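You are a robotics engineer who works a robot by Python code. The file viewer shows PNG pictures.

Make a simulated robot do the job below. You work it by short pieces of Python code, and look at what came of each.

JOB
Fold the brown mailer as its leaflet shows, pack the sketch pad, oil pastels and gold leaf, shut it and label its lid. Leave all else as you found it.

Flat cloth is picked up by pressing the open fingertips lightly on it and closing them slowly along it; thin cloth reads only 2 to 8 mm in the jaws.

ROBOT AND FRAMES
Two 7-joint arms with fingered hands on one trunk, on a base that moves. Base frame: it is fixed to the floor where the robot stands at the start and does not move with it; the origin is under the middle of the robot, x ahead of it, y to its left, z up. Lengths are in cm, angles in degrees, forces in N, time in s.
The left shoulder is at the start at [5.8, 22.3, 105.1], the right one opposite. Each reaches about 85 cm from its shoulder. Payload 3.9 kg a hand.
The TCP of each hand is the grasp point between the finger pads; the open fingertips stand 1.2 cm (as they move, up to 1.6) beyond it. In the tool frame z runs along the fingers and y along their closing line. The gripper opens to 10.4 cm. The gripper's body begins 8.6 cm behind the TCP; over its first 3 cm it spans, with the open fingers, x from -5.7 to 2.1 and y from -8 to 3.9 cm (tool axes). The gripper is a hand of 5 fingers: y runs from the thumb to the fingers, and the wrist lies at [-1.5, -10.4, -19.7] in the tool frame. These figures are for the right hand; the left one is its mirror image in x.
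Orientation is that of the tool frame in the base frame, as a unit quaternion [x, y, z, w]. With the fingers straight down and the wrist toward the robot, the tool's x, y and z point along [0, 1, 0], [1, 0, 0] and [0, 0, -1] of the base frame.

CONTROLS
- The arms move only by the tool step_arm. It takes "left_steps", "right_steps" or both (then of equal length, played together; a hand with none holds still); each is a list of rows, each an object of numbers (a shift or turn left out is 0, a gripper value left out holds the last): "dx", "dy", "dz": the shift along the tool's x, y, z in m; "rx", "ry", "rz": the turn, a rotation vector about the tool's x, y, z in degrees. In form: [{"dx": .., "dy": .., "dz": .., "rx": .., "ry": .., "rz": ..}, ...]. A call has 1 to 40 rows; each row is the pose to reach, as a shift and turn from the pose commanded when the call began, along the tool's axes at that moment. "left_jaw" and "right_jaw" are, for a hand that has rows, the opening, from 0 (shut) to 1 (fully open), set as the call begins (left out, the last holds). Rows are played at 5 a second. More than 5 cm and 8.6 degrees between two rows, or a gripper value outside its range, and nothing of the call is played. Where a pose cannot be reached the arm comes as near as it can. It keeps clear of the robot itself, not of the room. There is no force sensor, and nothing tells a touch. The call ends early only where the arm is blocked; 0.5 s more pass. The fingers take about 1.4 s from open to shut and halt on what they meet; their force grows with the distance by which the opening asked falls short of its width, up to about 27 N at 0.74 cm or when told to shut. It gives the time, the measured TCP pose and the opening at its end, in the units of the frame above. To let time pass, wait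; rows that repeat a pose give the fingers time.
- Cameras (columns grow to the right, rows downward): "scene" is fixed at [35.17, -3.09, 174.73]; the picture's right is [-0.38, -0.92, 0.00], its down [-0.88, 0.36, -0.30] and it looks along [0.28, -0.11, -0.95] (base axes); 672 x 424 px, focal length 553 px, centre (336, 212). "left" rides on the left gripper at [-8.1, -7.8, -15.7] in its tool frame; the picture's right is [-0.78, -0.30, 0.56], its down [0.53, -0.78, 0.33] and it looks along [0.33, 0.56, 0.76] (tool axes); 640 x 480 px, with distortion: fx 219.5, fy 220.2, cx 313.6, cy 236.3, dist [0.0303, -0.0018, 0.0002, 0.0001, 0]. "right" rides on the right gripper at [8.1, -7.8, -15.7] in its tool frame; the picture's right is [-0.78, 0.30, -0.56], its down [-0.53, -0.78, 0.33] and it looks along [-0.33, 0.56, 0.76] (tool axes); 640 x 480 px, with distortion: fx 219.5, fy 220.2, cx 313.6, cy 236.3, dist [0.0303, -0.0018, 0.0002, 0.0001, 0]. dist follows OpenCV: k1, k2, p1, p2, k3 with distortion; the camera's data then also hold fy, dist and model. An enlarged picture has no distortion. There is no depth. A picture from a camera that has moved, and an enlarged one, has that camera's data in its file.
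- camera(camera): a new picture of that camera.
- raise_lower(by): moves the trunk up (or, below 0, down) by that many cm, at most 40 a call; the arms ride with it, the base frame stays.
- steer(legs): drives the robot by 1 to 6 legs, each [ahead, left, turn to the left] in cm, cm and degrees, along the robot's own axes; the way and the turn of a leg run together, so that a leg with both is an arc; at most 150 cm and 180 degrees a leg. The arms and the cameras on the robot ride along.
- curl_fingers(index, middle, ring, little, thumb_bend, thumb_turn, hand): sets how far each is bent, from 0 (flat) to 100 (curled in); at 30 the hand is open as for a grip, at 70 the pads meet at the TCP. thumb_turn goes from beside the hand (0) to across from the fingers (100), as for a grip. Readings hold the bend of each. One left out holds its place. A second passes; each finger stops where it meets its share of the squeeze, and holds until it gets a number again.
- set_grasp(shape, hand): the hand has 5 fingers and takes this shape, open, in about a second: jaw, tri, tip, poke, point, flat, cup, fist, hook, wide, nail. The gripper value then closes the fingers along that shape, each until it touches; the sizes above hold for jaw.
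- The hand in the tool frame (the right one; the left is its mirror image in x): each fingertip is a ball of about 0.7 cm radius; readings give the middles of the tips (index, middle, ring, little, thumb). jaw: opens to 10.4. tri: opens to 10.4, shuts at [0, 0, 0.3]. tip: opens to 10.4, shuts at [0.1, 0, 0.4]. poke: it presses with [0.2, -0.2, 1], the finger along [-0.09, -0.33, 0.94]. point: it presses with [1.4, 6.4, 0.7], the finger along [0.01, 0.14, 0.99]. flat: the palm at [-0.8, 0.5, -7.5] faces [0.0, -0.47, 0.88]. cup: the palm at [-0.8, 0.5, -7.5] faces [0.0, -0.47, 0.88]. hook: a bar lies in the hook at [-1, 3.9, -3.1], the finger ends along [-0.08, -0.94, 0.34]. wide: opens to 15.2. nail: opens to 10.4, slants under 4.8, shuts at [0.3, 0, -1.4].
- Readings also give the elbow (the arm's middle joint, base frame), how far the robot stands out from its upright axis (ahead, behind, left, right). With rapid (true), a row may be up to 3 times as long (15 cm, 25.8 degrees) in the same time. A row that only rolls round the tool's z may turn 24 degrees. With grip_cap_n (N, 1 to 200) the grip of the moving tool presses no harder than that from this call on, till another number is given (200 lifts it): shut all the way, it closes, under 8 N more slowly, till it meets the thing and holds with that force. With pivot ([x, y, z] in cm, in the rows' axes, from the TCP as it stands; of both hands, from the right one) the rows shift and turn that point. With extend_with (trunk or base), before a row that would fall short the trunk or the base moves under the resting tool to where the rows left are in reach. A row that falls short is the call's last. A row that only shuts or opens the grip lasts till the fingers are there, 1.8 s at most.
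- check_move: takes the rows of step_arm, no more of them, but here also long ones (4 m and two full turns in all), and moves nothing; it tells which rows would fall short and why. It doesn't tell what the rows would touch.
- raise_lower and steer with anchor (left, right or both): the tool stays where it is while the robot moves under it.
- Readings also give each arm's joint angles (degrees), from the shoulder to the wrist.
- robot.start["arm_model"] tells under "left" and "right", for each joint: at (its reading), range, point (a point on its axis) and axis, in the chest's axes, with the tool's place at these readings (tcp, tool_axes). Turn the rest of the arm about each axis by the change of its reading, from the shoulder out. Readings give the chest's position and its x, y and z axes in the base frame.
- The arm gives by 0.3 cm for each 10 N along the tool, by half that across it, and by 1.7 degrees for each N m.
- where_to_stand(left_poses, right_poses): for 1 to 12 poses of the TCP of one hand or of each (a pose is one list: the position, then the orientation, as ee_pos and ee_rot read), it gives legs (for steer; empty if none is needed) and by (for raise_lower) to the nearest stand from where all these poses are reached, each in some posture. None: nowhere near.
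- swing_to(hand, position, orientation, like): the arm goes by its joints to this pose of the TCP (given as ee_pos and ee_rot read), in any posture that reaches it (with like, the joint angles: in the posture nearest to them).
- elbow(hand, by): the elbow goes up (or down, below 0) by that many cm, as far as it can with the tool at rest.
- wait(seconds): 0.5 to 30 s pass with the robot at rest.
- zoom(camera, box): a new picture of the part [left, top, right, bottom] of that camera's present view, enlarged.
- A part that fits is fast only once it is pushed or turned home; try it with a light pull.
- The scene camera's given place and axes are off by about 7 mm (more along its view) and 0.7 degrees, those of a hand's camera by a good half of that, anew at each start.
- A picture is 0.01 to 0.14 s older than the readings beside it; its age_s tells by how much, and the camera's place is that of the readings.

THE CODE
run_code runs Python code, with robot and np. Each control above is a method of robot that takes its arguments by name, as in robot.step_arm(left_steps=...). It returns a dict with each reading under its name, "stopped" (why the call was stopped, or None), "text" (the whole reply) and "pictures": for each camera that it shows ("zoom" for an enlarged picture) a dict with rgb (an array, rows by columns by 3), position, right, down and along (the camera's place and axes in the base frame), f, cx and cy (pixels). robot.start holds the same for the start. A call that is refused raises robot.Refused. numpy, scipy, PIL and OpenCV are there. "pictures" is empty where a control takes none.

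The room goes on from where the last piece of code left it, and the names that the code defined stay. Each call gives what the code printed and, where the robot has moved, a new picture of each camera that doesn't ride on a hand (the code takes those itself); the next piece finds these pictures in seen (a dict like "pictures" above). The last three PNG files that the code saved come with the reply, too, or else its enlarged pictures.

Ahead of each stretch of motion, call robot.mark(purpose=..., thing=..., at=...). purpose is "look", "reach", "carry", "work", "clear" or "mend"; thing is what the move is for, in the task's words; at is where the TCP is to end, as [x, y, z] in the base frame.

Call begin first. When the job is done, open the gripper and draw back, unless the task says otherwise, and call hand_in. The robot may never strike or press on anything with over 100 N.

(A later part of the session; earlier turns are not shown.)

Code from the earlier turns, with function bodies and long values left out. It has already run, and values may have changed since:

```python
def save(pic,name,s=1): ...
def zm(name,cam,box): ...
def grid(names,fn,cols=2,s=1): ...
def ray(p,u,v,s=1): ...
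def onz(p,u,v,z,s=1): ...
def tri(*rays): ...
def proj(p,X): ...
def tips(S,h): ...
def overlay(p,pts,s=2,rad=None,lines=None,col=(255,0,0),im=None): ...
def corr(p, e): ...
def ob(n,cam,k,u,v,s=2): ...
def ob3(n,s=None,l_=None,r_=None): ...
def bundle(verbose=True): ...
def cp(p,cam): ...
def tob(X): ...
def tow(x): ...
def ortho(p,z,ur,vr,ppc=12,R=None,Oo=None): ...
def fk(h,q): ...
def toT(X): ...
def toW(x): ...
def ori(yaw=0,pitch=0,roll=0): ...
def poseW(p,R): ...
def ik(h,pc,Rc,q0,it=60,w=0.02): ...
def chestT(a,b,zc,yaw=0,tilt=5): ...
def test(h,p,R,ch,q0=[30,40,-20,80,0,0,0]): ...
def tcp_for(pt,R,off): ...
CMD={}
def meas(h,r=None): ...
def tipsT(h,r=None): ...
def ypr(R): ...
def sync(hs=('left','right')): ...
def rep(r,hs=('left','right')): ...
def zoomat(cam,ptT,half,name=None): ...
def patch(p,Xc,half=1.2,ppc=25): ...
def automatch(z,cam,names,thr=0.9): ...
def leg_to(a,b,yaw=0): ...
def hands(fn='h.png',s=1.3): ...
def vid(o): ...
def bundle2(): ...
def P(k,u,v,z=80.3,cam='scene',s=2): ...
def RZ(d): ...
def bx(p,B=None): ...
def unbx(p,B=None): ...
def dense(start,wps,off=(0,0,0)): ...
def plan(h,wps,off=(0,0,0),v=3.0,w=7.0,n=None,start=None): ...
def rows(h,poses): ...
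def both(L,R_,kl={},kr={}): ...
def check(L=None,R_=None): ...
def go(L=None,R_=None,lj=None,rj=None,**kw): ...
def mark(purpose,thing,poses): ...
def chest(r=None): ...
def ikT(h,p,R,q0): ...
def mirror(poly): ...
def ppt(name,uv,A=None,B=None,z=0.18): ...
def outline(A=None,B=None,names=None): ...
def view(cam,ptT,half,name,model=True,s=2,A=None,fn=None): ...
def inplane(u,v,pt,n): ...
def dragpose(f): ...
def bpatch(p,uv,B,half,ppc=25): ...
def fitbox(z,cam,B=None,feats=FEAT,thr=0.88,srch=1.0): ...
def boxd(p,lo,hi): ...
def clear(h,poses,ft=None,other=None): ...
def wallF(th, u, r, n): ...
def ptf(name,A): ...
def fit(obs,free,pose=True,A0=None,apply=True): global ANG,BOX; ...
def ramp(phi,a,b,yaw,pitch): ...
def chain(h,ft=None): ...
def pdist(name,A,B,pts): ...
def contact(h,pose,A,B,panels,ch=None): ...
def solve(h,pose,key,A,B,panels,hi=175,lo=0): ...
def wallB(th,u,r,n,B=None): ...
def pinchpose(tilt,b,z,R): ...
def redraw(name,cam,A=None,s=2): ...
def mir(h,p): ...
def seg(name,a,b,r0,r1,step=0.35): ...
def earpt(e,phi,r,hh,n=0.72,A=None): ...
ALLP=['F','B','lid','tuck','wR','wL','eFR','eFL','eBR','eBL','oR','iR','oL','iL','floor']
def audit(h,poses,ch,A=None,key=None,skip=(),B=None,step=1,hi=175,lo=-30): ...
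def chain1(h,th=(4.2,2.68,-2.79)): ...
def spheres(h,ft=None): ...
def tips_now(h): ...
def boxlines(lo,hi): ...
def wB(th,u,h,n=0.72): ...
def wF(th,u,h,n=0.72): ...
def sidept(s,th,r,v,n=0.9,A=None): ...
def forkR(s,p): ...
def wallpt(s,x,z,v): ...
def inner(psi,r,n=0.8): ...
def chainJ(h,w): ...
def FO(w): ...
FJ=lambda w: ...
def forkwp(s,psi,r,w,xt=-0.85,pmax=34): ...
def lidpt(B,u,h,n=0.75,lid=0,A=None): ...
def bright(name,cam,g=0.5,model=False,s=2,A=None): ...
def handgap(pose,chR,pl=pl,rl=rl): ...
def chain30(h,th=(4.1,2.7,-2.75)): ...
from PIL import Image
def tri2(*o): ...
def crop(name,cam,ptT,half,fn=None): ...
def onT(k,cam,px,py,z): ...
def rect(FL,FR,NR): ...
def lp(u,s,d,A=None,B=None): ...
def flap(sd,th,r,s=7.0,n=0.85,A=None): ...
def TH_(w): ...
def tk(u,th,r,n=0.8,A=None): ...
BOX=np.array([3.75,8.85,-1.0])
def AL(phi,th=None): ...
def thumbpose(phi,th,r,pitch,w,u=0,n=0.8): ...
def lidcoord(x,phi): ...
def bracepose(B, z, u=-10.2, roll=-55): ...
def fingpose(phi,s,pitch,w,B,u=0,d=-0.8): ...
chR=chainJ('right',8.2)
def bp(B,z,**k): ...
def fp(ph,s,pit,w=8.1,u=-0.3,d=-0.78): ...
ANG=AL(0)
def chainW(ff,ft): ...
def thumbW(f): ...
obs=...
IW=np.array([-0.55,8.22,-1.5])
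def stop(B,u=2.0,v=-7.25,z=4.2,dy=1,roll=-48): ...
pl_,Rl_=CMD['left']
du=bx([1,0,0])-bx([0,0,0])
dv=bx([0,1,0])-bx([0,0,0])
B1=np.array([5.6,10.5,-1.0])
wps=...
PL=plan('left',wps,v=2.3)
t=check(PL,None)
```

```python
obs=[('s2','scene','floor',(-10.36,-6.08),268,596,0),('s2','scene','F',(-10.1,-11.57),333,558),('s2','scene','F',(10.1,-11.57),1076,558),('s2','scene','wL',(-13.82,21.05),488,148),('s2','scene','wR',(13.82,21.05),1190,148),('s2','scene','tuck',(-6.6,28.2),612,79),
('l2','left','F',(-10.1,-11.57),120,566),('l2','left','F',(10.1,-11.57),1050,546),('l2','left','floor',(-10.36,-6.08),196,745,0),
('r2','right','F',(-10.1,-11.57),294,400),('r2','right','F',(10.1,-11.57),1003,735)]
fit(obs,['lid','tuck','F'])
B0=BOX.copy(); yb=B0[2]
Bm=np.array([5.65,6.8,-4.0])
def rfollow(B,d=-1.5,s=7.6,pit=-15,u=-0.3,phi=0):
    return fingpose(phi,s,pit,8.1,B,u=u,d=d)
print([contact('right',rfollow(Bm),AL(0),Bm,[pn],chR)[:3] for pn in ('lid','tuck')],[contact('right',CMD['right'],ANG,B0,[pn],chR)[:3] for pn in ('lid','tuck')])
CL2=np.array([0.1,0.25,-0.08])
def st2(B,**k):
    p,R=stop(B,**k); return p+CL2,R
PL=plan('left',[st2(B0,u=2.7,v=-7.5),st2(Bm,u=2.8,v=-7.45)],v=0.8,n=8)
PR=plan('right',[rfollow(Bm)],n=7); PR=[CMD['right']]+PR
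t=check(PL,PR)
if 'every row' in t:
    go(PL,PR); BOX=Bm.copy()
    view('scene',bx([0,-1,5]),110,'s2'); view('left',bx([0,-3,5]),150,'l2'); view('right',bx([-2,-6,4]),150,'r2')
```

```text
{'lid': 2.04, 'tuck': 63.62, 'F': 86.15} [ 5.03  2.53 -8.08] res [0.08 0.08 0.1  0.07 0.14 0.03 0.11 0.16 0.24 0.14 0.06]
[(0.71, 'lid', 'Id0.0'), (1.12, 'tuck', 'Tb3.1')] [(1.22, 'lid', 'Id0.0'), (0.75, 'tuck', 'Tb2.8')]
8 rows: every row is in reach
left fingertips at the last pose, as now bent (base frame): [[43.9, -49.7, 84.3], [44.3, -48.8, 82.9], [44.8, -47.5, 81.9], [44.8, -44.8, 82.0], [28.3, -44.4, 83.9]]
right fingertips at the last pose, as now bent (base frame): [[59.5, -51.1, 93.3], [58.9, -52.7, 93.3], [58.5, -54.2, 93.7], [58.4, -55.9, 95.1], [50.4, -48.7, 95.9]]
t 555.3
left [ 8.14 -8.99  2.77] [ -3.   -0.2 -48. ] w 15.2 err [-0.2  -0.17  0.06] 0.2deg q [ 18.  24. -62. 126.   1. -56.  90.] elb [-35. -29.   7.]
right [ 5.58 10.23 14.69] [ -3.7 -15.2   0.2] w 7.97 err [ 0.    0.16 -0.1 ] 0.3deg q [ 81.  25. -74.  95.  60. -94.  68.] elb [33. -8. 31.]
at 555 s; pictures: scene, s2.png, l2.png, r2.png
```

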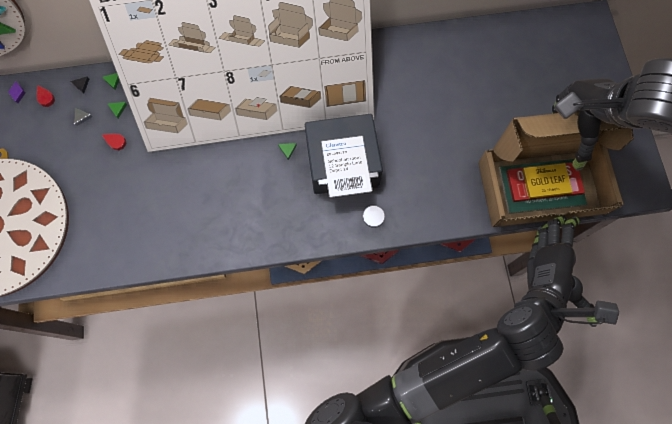

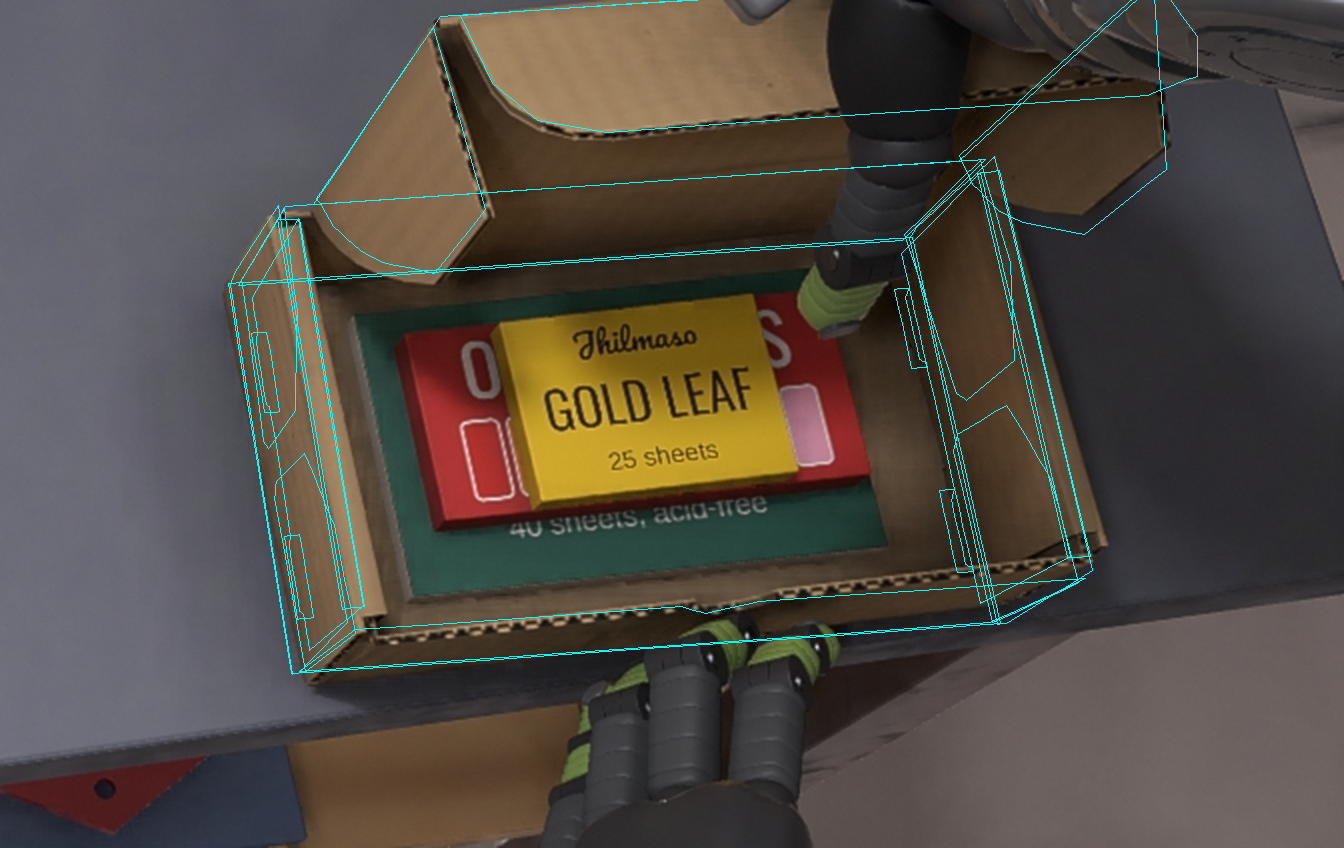

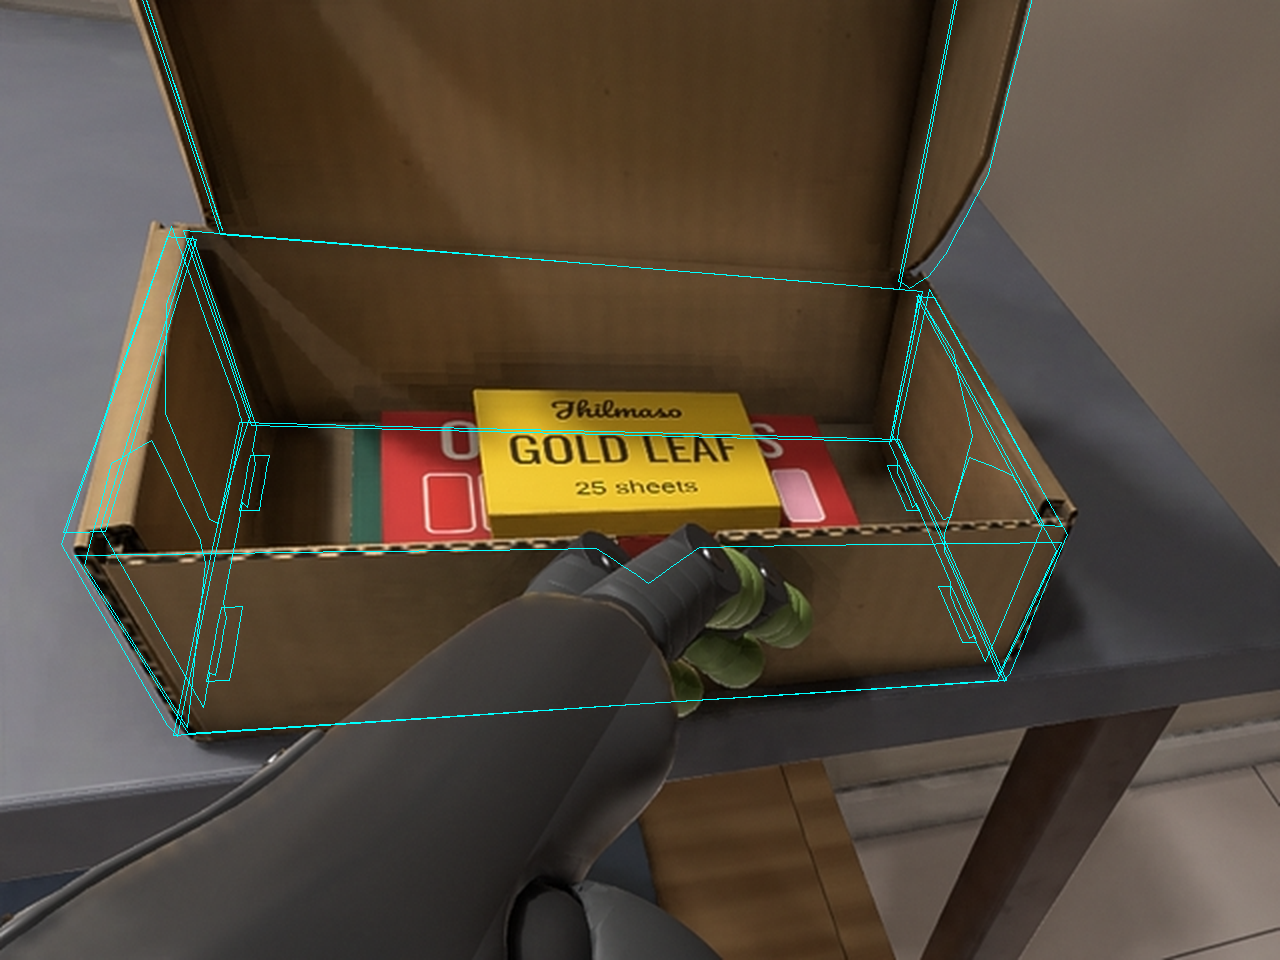

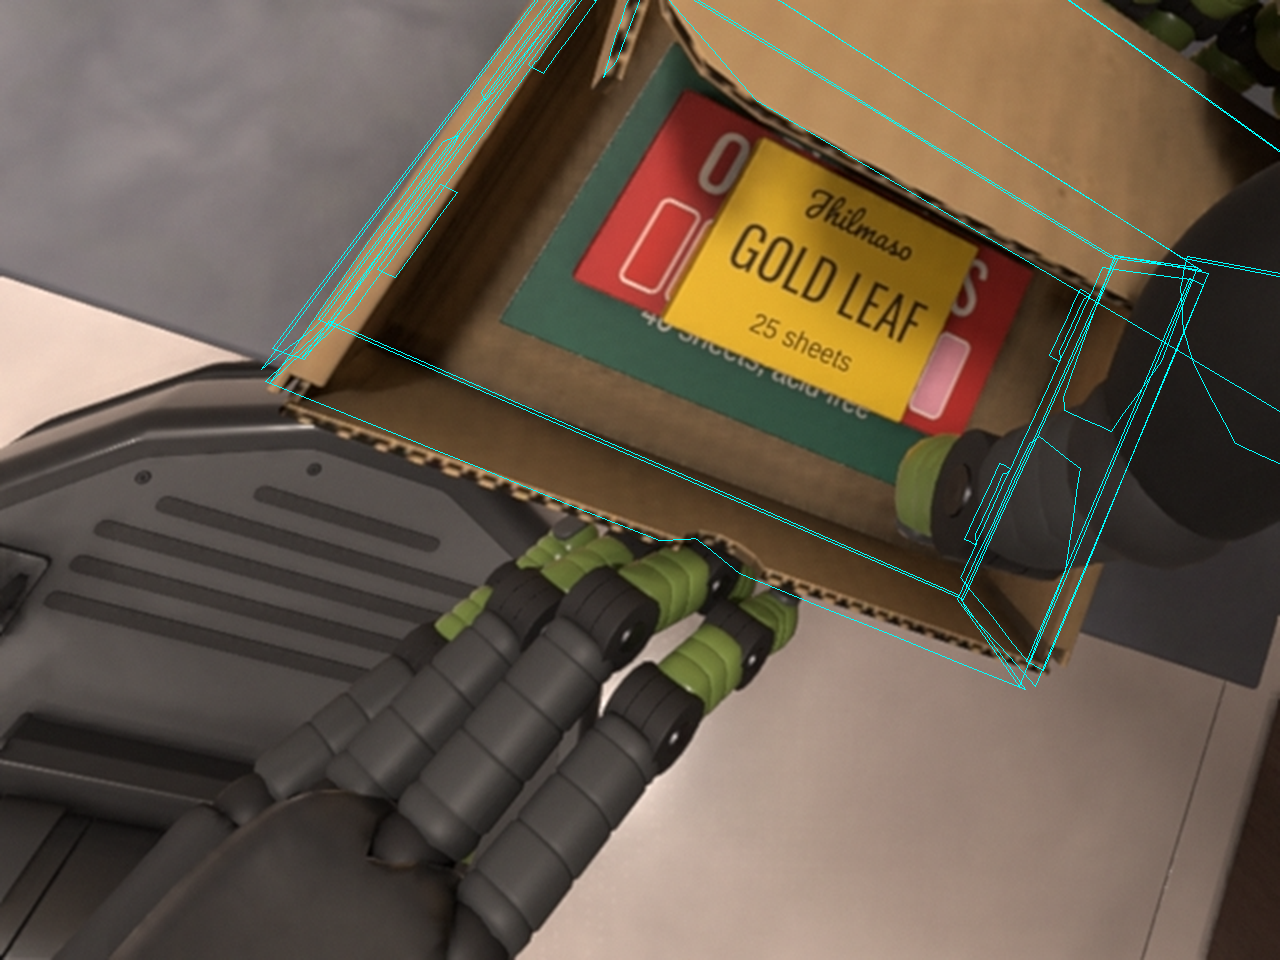

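```python
obs=[('s2','scene','floor',(-10.36,-6.08),307,683,0),('s2','scene','F',(-10.1,-11.57),372,637),('s2','scene','F',(10.1,-11.57),1092,553),('s2','scene','wL',(-13.82,21.05),491,215),('s2','scene','wR',(13.82,21.05),1166,146),('s2','scene','tuck',(-6.6,28.2),600,135),('s2','scene','lid',(-9.28,23.35),441,20),
('l2','left','F',(-10.1,-11.57),100,558),('l2','left','F',(10.1,-11.57),1066,521),('l2','left','floor',(-10.36,-6.08),195,740,0),
('r2','right','F',(-10.1,-11.57),287,407),('r2','right','F',(10.1,-11.57),1046,668)]
fit(obs,['lid','tuck','F','wR','wL'])
B0=BOX.copy(); yb=B0[2]
print(np.array([unbx(x) for x in tipsT('left')]).round(2)); print(np.array([unbx(x) for x in tipsT('right')]).round(2))
B1=np.array([B0[0]+0.05,10.4,-1.2]); Bk=lambda f:B0+(B1-B0)*f
cur=unbx(CMD['left'][0]-CL2+CMD['left'][1]@IW); print(cur)
N=9; PL=[];PR=[]
for k in range(1,N+1):
    f=np.interp(k,[0,1,N-1,N],[0,0.07,0.93,1])
    PL.append(st2(Bk(f),u=cur[0]-0.4*min(1,2*f),v=cur[1],dy=np.interp(f,[0,1],[-3-B0[2],-1.0])))
    ph=np.interp(f,[0,1],[-3,28]); PR.append(fingpose(ph,np.interp(f,[0,1],[7.7,8.2]),np.interp(f,[0,1],[-15,-16]),8.1,Bk(f),u=-0.3,d=-0.78))
print([(p[0]).round(1) for p in PR[::2]],CMD['right'][0])
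t=check(PL,PR)
if 'every row' in t:
    mark('work','lid of the brown mailer',PR)
    go(PL,PR); BOX=B1.copy(); A_=AL(28,65)
    view('scene',bx([0,-1,7]),110,'s2',A=A_); view('left',bx([0,-1,8]),150,'l2',A=A_); view('right',bx([-2,-2,6]),190,'r2',A=A_)
```

```text
{'lid': 1.88, 'tuck': 65.07, 'F': 86.37, 'wR': 87.75, 'wL': 104.17} [ 5.81  7.02 -1.51] res [0.07 0.05 0.06 0.06 0.04 0.22 0.12 0.07 0.09 0.14 0.22 0.07]
[[  2.3   -7.76   4.23]
 [  1.26  -7.56   2.83]
 [ -0.07  -7.45   1.78]
 [ -2.74  -8.19   1.87]
 [  1.42 -24.25   3.79]]
[[-0.71  7.82 12.99]
 [ 0.96  7.73 13.04]
 [ 2.53  7.71 13.41]
 [ 4.13  8.15 14.77]
 [-0.45 -1.59 15.64]]
[ 2.32 -7.79  4.2 ]
[array([ 5.6,  9.9, 14.9]), array([ 5.6,  9.7, 15.1]), array([ 5.5,  9.5, 15.2]), array([ 5.5,  9.2, 15.1]), array([ 5.5,  9. , 14.9])] [ 5.58 10.06 14.79]
9 rows: every row is in reach
left fingertips at the last pose, as now bent (base frame): [[47.2, -50.3, 84.3], [47.6, -49.4, 82.9], [48.1, -48.0, 81.9], [48.1, -45.4, 81.9], [31.6, -45.2, 83.9]]
right fingertips at the last pose, as now bent (base frame): [[58.5, -50.5, 93.3], [58.0, -52.2, 93.3], [57.7, -53.7, 93.7], [57.7, -55.4, 95.1], [49.4, -48.6, 96.1]]
t 557.6
left [ 7.89 -5.62  2.61] [ -1.7  -0.2 -48.1] w 15.18 err [-0.26 -0.2  -0.1 ] 0.5deg q [ 21.  24. -60. 122.   5. -55.  89.] elb [-35. -27.   8.]
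right [ 5.59  9.16 14.99] [ -0.9 -15.8   0.3] w 7.96 err [0.06 0.14 0.1 ] 0.4deg q [ 81.  26. -73.  97.  61. -94.  66.] elb [34. -8. 30.]
at 558 s; pictures: scene, s2.png, l2.png, r2.png
```

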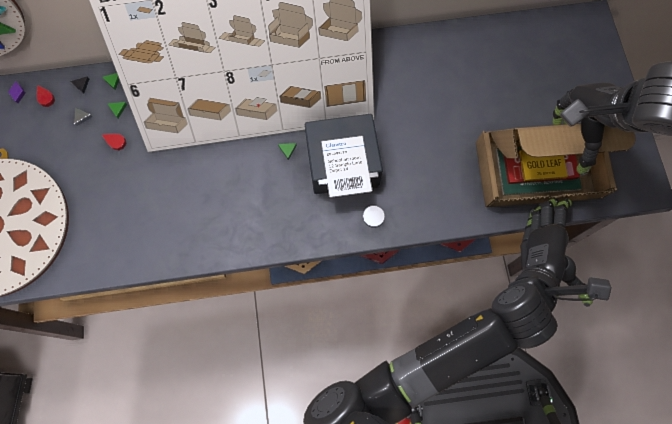

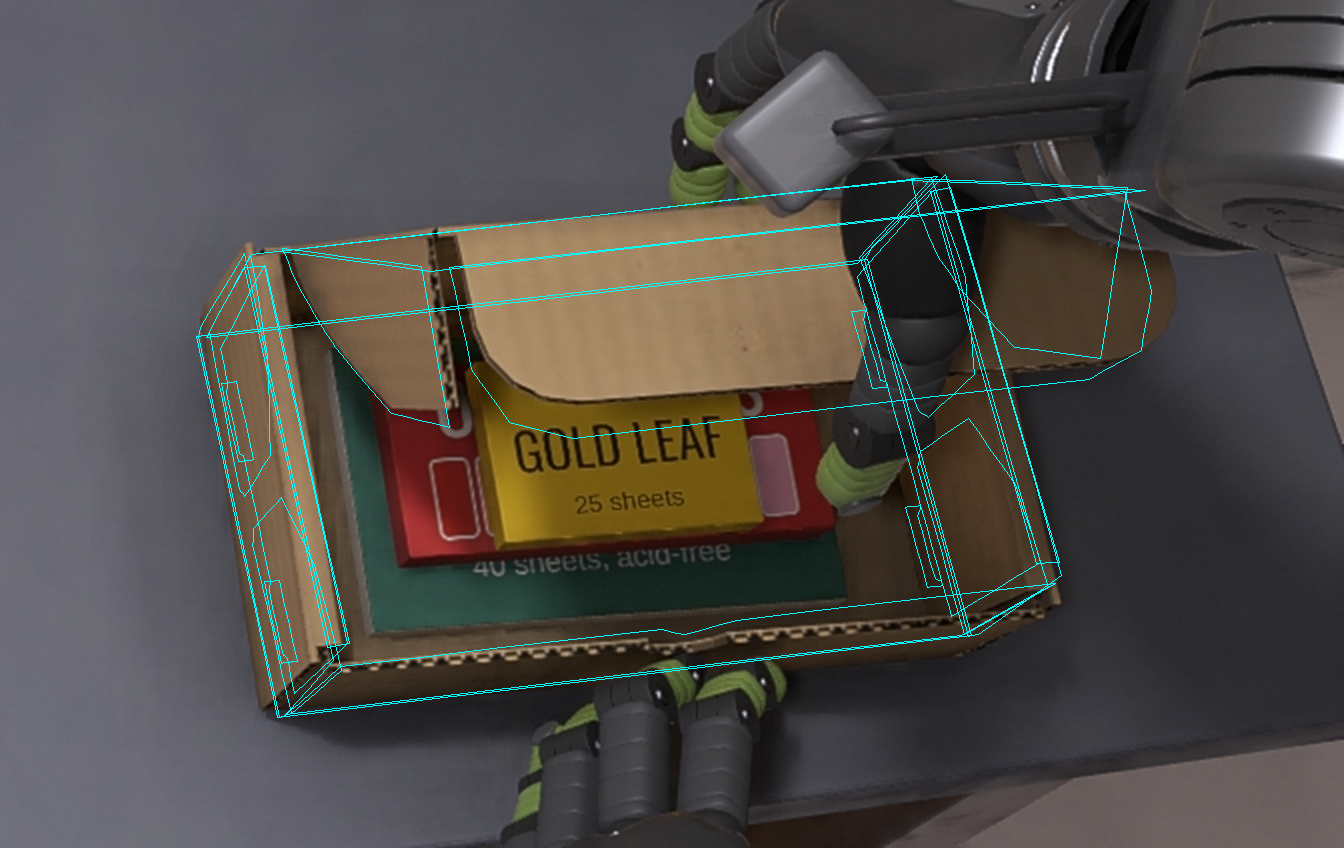

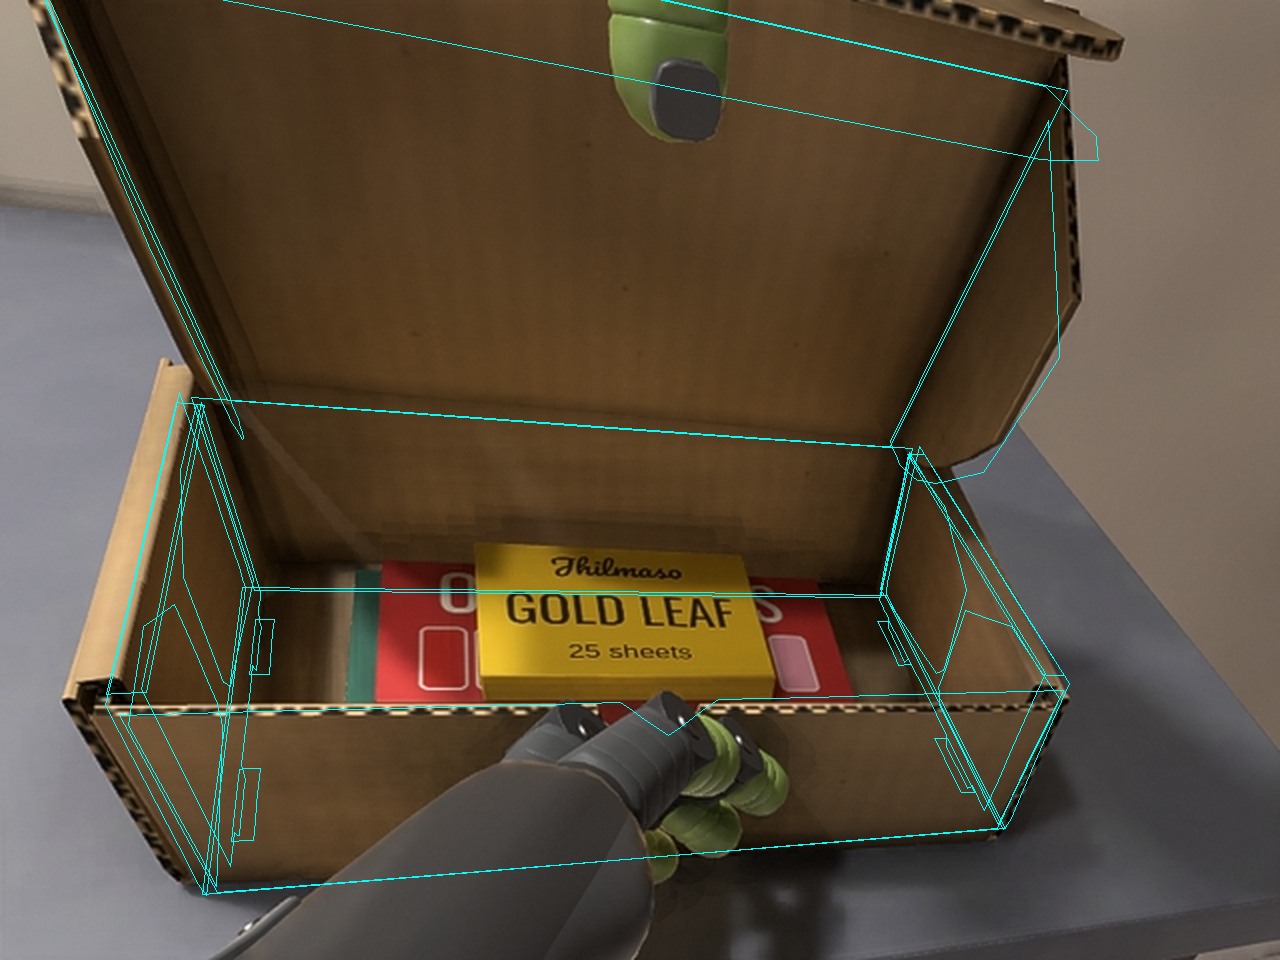

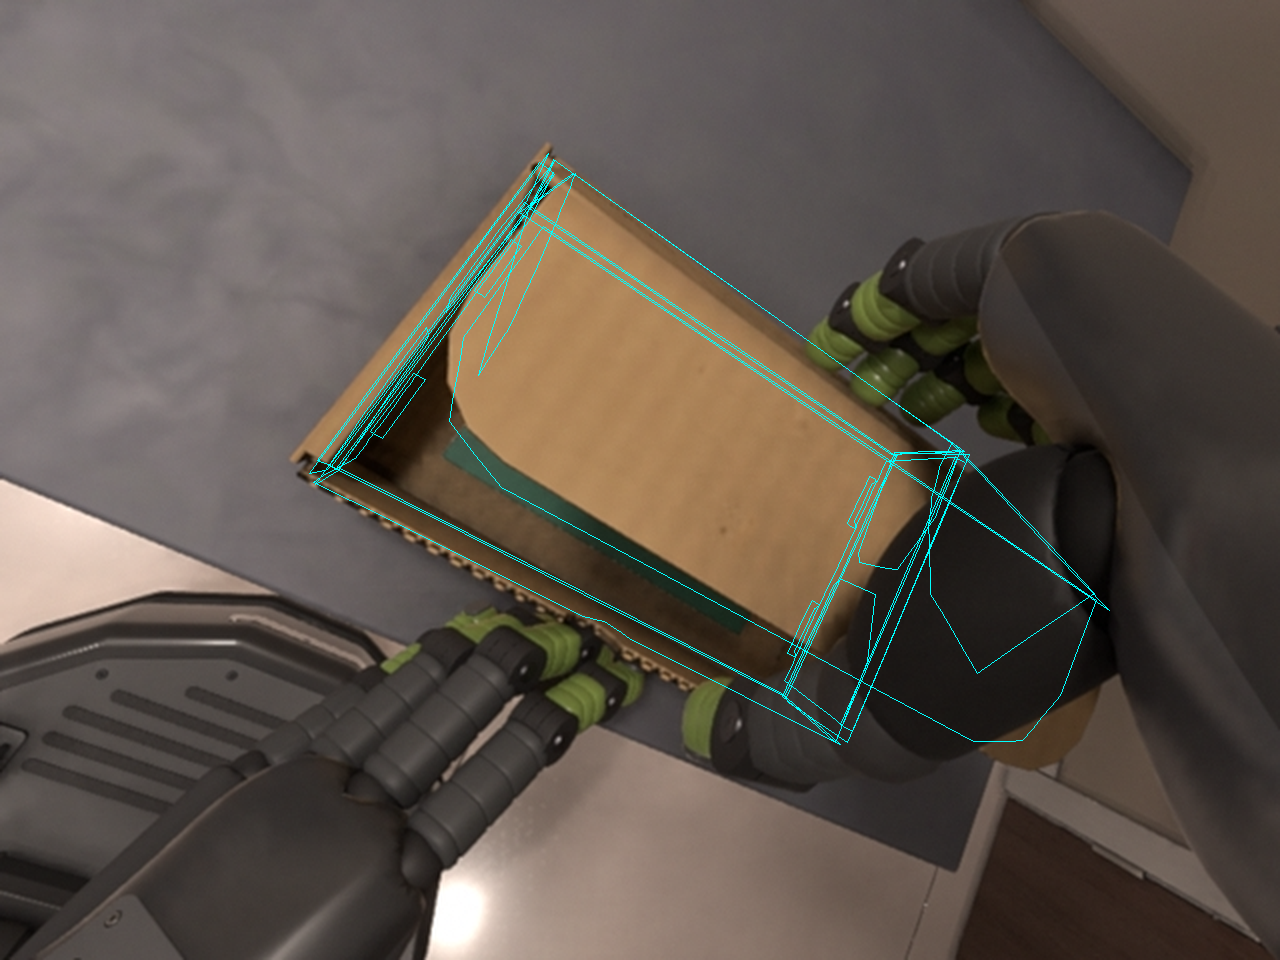

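```python
ANG=AL(25,65)
obs=[('s2','scene','floor',(-10.36,-6.08),262,708,0),('s2','scene','F',(-10.1,-11.57),328,667),('s2','scene','F',(10.1,-11.57),1040,613),('s2','scene','wL',(-13.82,21.05),454,408),('s2','scene','tuck',(-6.6,28.2),578,401),('s2','scene','lid',(-9.28,23.35),435,234),('s2','scene','B',(-10.07,11.57),262,253),
('l2','left','F',(-10.1,-11.57),92,708),('l2','left','F',(10.1,-11.57),1059,708),('l2','left','floor',(-10.36,-6.08),182,882,0),('l2','left','wR',(13.82,21.05),1077,298),('l2','left','wL',(-13.82,21.05),83,135),('l2','left','oL',(-15.93,6.2),165,361),('l2','left','lid',(9.28,23.35),1062,58),
('r2','right','F',(-10.1,-11.57),305,475),('r2','right','oL',(-15.93,6.2),549,147),('r2','right','oL',(-15.93,-6.2),294,460),('s2','scene','oL',(-15.93,6.2),249,244)]
fit(obs,['lid','tuck','F','B','wR','wL','tip','dz','roll'])
print('phi',ANG['lid']+ANG['B']-90+ANG['tip'])
view('scene',bx([0,-1,7]),110,'s3'); view('left',bx([9,4,7]),45,'l3')
```

```text
{'lid': 18.04, 'tuck': 67.69, 'F': 86.16, 'B': 92.17, 'wR': 87.76, 'wL': 101.75, 'tip': 2.83, 'dz': 0.33, 'roll': 0.64} [ 5.57 10.41 -2.89] res [0.07 0.02 0.24 0.14 0.04 0.06 0.12 0.07 0.06 0.11 0.15 0.05 0.06 0.68 0.18 0.09 0.17 0.06]
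phi 23.041082476553292
at 558 s; pictures: s3.png, l3.png
```

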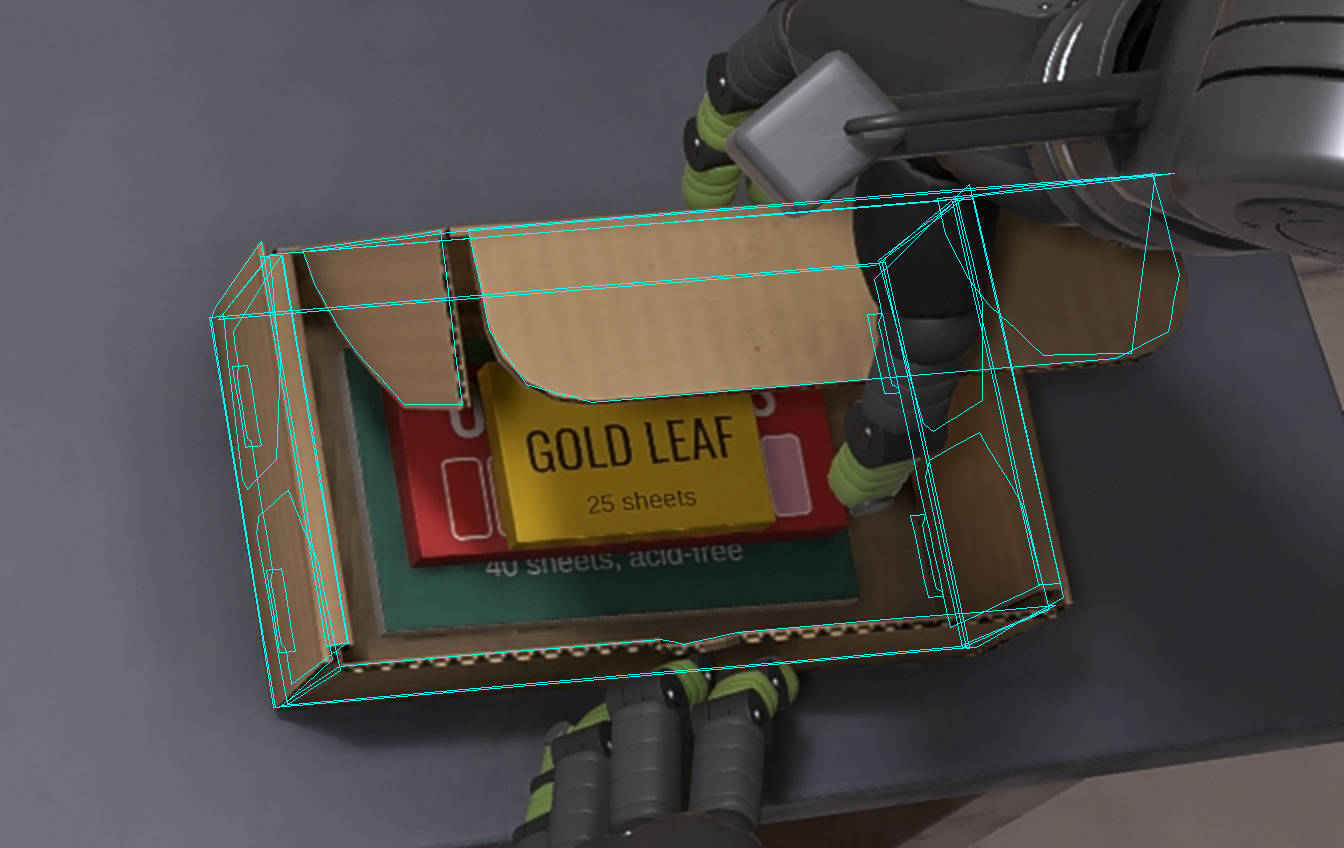

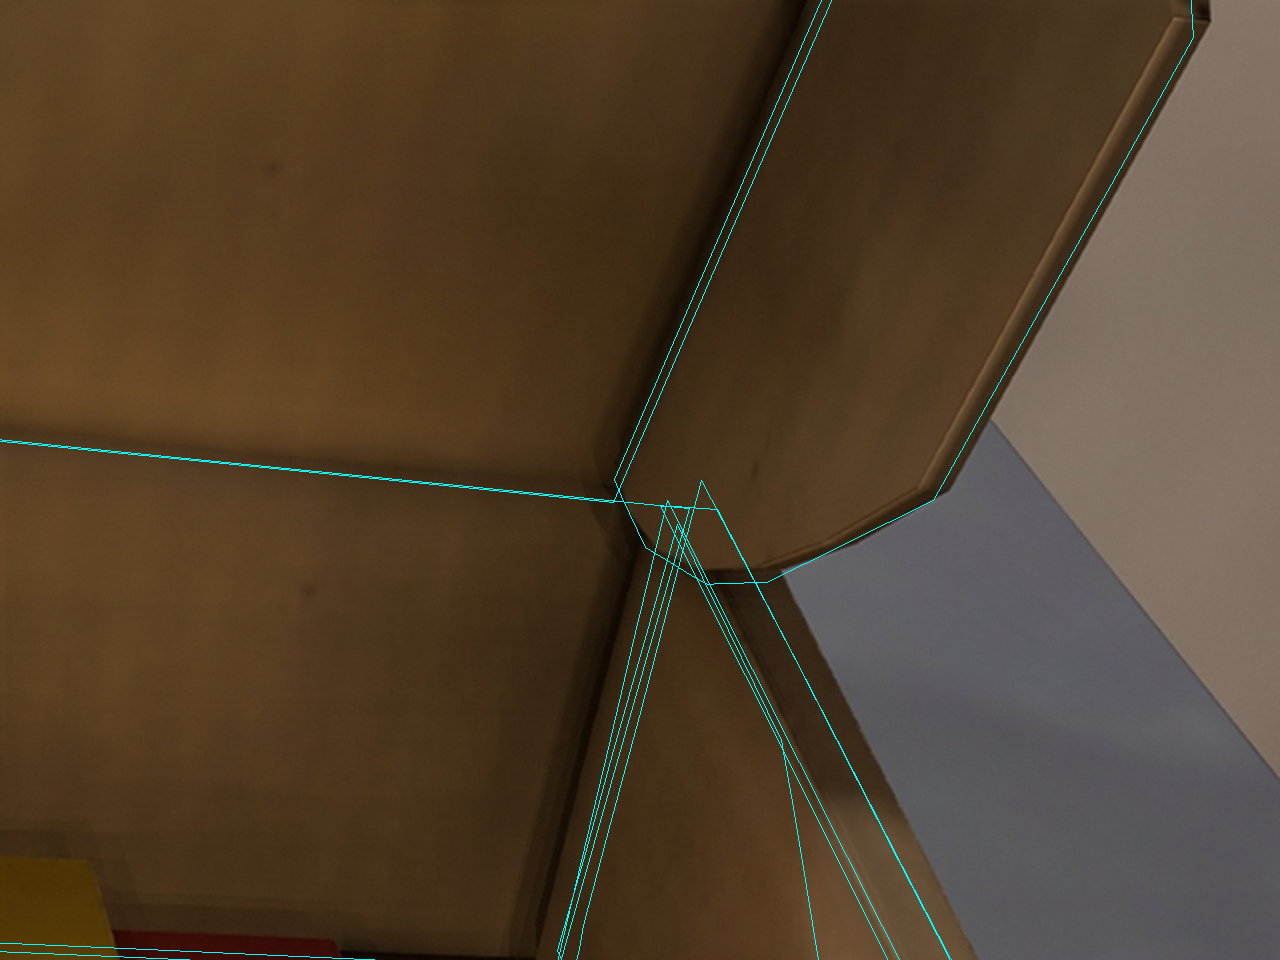

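```python
z=zoomat('left',bx([9.4,4.5,6.2]),30,'l4'); im=z['rgb'].astype(float); im=(255*(im/im.max())**0.55).astype(np.uint8)
Image.fromarray(im).resize((1280,960),Image.LANCZOS).save('l4.png')
z=zoomat('scene',bx([9.4,3.5,6.2]),40,'s4'); im=z['rgb'].astype(float); im=(255*(im/im.max())**0.6).astype(np.uint8)
Image.fromarray(im).resize((1344,848),Image.LANCZOS).save('s4.png')
```

```text
at 558 s; pictures: l4.png, s4.png
```

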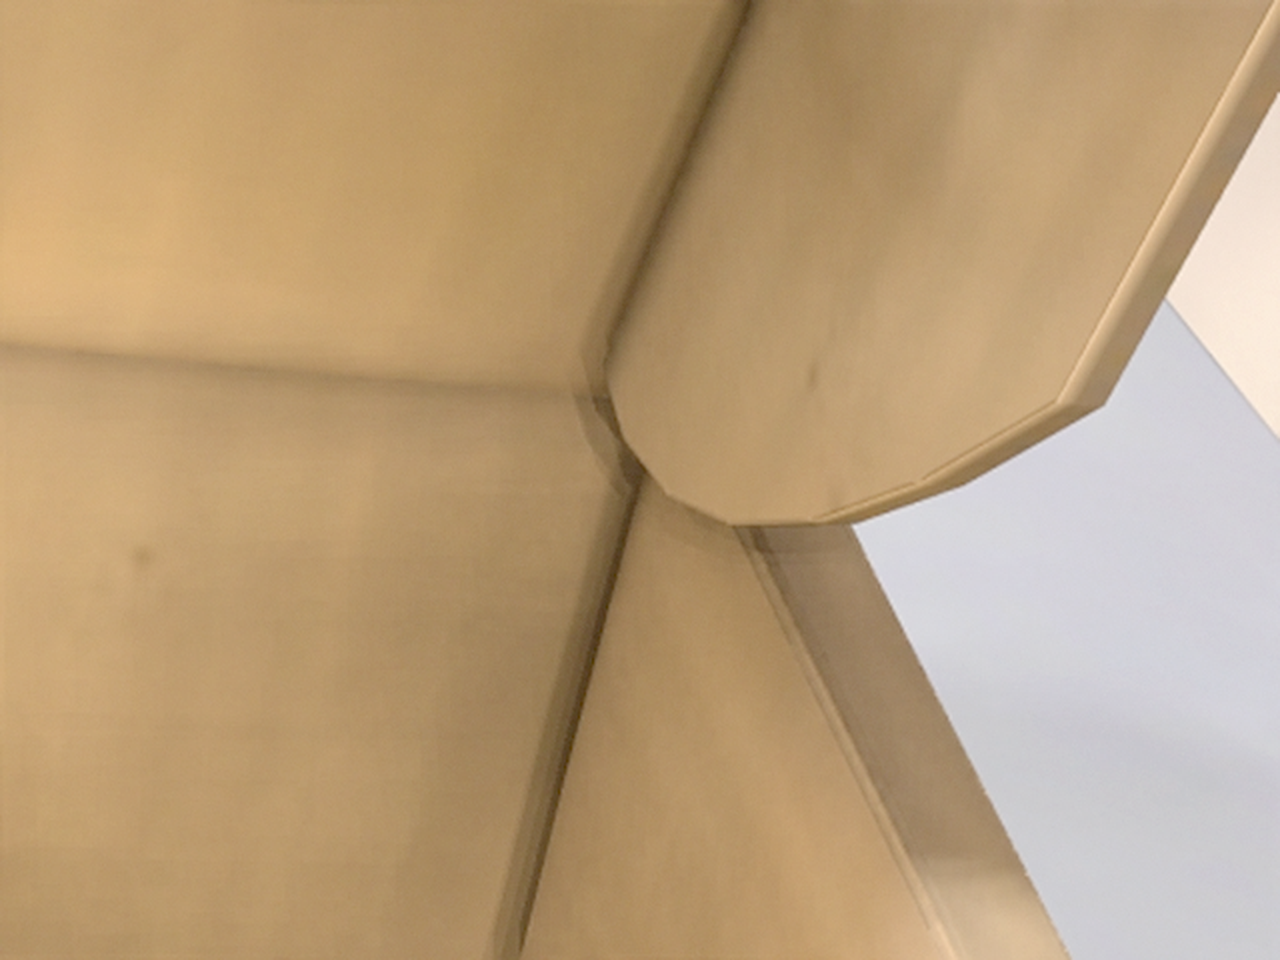

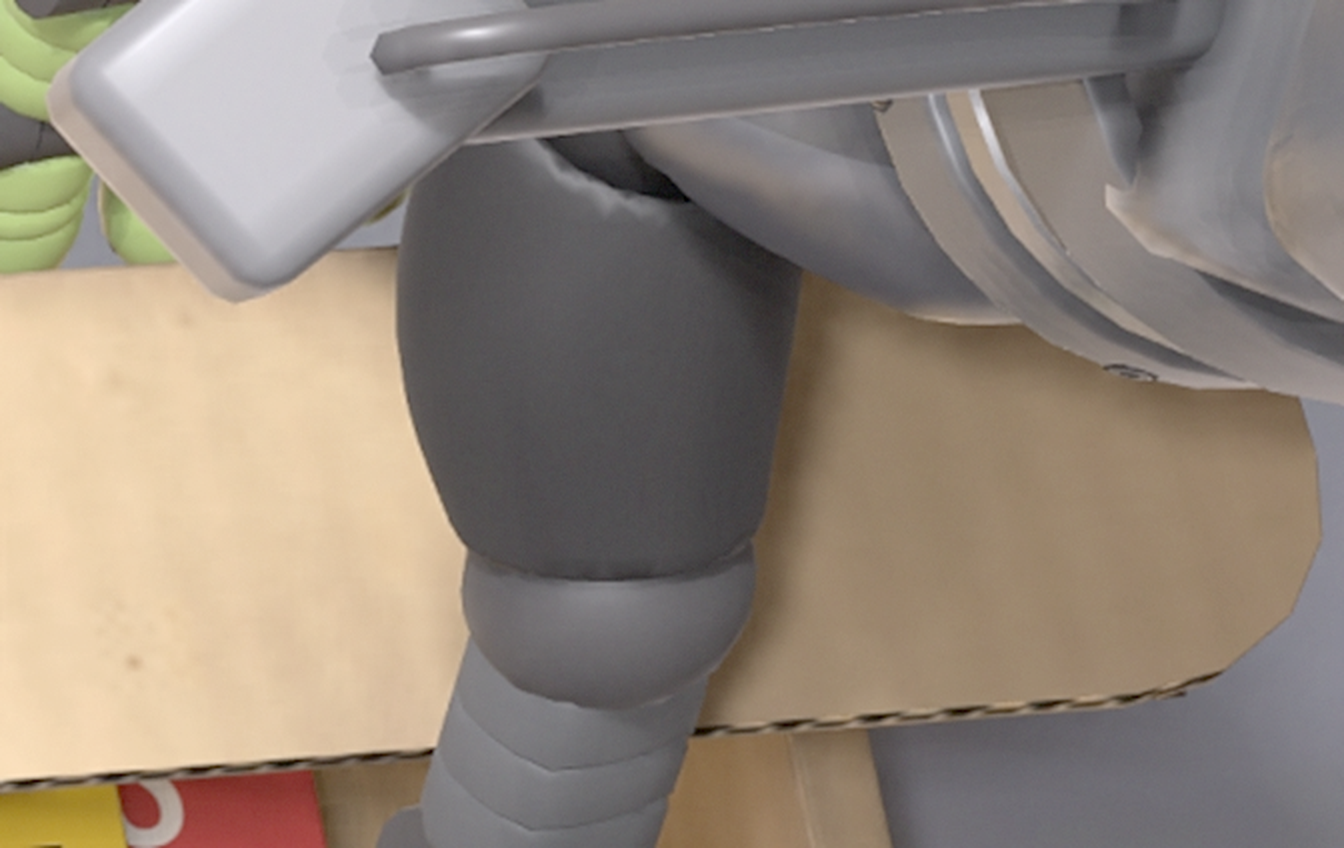

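```python
yb=BOX[2]
ANGt=dict(ANG); ANG.update(tip=0,dz=0,roll=0,B=91.5)
BOX=BOX+np.array([0,0.0,0])
def lidat(po,A,w=8.0):
    ch=[c for c in chainJ('right',w) if c[0][0] in 'IMR']
    for l in np.arange(100,-10,-0.5):
        if contact('right',po,{**A,'lid':l},BOX,['lid'],ch)[0]<=0: break
    A={**A,'lid':l+0.5}; return A,l+A['B']-90+A['tip']
def report(po,w=8.0):
    s=''
    for A in (ANG,ANGt):
        A2,ph=lidat(po,A,w); c=contact('right',po,A2,BOX,['tuck'],[c for c in chainJ('right',w) if c[0][0]=='T'])
        s+=' | phi %.0f thumb-tuck %.2f %s r=%.1f'%(ph,c[0],c[2],c[3][1]-23.35)
    return s
print('now',report(meas('right')),lidcoord(tipsT('right')[0],25))
for x in [(28,8.1,-17),(34,7.8,-19),(40,7.3,-19),(45,6.6,-17.5),(50,5.7,-15.5),(56,4.8,-13),(60,4.6,-10)]:
    po=fingpose(*x,8.0,BOX,u=-0.2,d=-0.78); print(x,unbx(po[0]+po[1]@FO(8)).round(1),unbx(po[0]+po[1]@TH_(8)).round(1),report(po))
print(np.array([unbx(x) for x in tipsT('left')]).round(2)); print(np.array([unbx(x) for x in tipsT('right')]).round(2))
```

```text
now  | phi 26 thumb-tuck 1.02 Ta0.0 r=6.8 | phi 25 thumb-tuck 0.78 Ta0.7 r=6.5 [-0.56  8.2  -0.74]
(28, 8.1, -17) [-0.2  2.8 13.1] [-0.2 -6.3 16. ]  | phi 28 thumb-tuck 0.94 Ta0.0 r=6.5 | phi 28 thumb-tuck 0.54 Ta0.0 r=6.2
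(34, 7.8, -19) [-0.2  2.2 12.5] [-0.2 -6.8 15.7]  | phi 34 thumb-tuck 0.96 Ta0.0 r=5.8 | phi 34 thumb-tuck 0.30 Ta0.0 r=5.5
(40, 7.3, -19) [-0.2  1.9 11.7] [-0.2 -7.1 14.9]  | phi 40 thumb-tuck 1.06 Ta0.0 r=5.0 | phi 41 thumb-tuck 0.59 Ta0.0 r=4.6
(45, 6.6, -17.5) [-0.2  1.8 10.8] [-0.2 -7.2 13.7]  | phi 45 thumb-tuck 0.84 Ta0.0 r=4.4 | phi 47 thumb-tuck 0.45 Ta0.0 r=3.9
(50, 5.7, -15.5) [-0.2  2.1  9.9] [-0.2 -7.1 12.5]  | phi 50 thumb-tuck 0.45 Ta0.0 r=3.6 | phi 53 thumb-tuck 0.09 Ta0.0 r=3.1
(56, 4.8, -13) [-0.2  2.4  9. ] [-0.2 -6.9 11.1]  | phi 56 thumb-tuck 0.02 Ta0.0 r=2.9 | phi 61 thumb-tuck -0.13 Ta0.0 r=2.1
(60, 4.6, -10) [-0.2  2.4  8.6] [-0.2 -7.  10.3]  | phi 60 thumb-tuck -0.06 Ta0.0 r=2.8 | phi 65 thumb-tuck -0.16 Ta0.0 r=1.8
[[  2.29  -7.74   4.07]
 [  1.21  -7.77   2.63]
 [ -0.08  -7.55   1.61]
 [ -2.71  -8.29   1.71]
 [  2.17 -24.26   3.63]]
[[-0.56  3.17 13.36]
 [ 1.02  3.35 13.29]
 [ 2.59  3.44 13.65]
 [ 4.16  4.01 15.01]
 [ 0.29 -6.02 15.99]]
at 558 s; pictures: none, as the robot has not moved
```

```python
TR=[(28,8.1,-17.5),(34,7.8,-19.5),(40,7.3,-19),(45,6.6,-17.5),(48,6.1,-16.5)]
P1=plan('right',[fingpose(*x,8.0,BOX,u=-0.2,d=-0.78) for x in TR],v=0.7)
t=check(None,P1)
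if 'every row' in t:
    go(None,P1); A_=AL(48,66)
    view('scene',bx([0,-1,7]),110,'s2',A=A_); view('left',bx([0,-1,8]),150,'l2',A=A_); view('right',bx([-2,-2,6]),190,'r2',A=A_)
```

```text
7 rows: every row is in reach
right fingertips at the last pose, as now bent (base frame): [[57.4, -50.2, 90.4], [56.9, -51.8, 90.5], [56.6, -53.3, 90.8], [56.6, -55.0, 92.2], [48.4, -47.9, 93.2]]
t 559.7
left [ 8.06 -5.62  2.78] [ -1.7   0.  -48.1] w 15.17 err [-0.08 -0.2   0.07] 0.5deg q [ 21.  24. -60. 121.   5. -55.  89.] elb [-35. -27.   7.]
right [ 5.21  8.04 12.28] [ -2.8 -16.1   0.1] w 8.06 err [-0.04  0.1   0.3 ] 0.5deg q [ 78.  26. -74.  99.  58. -94.  70.] elb [34. -9. 29.]
at 560 s; pictures: scene, s2.png, l2.png, r2.png
```

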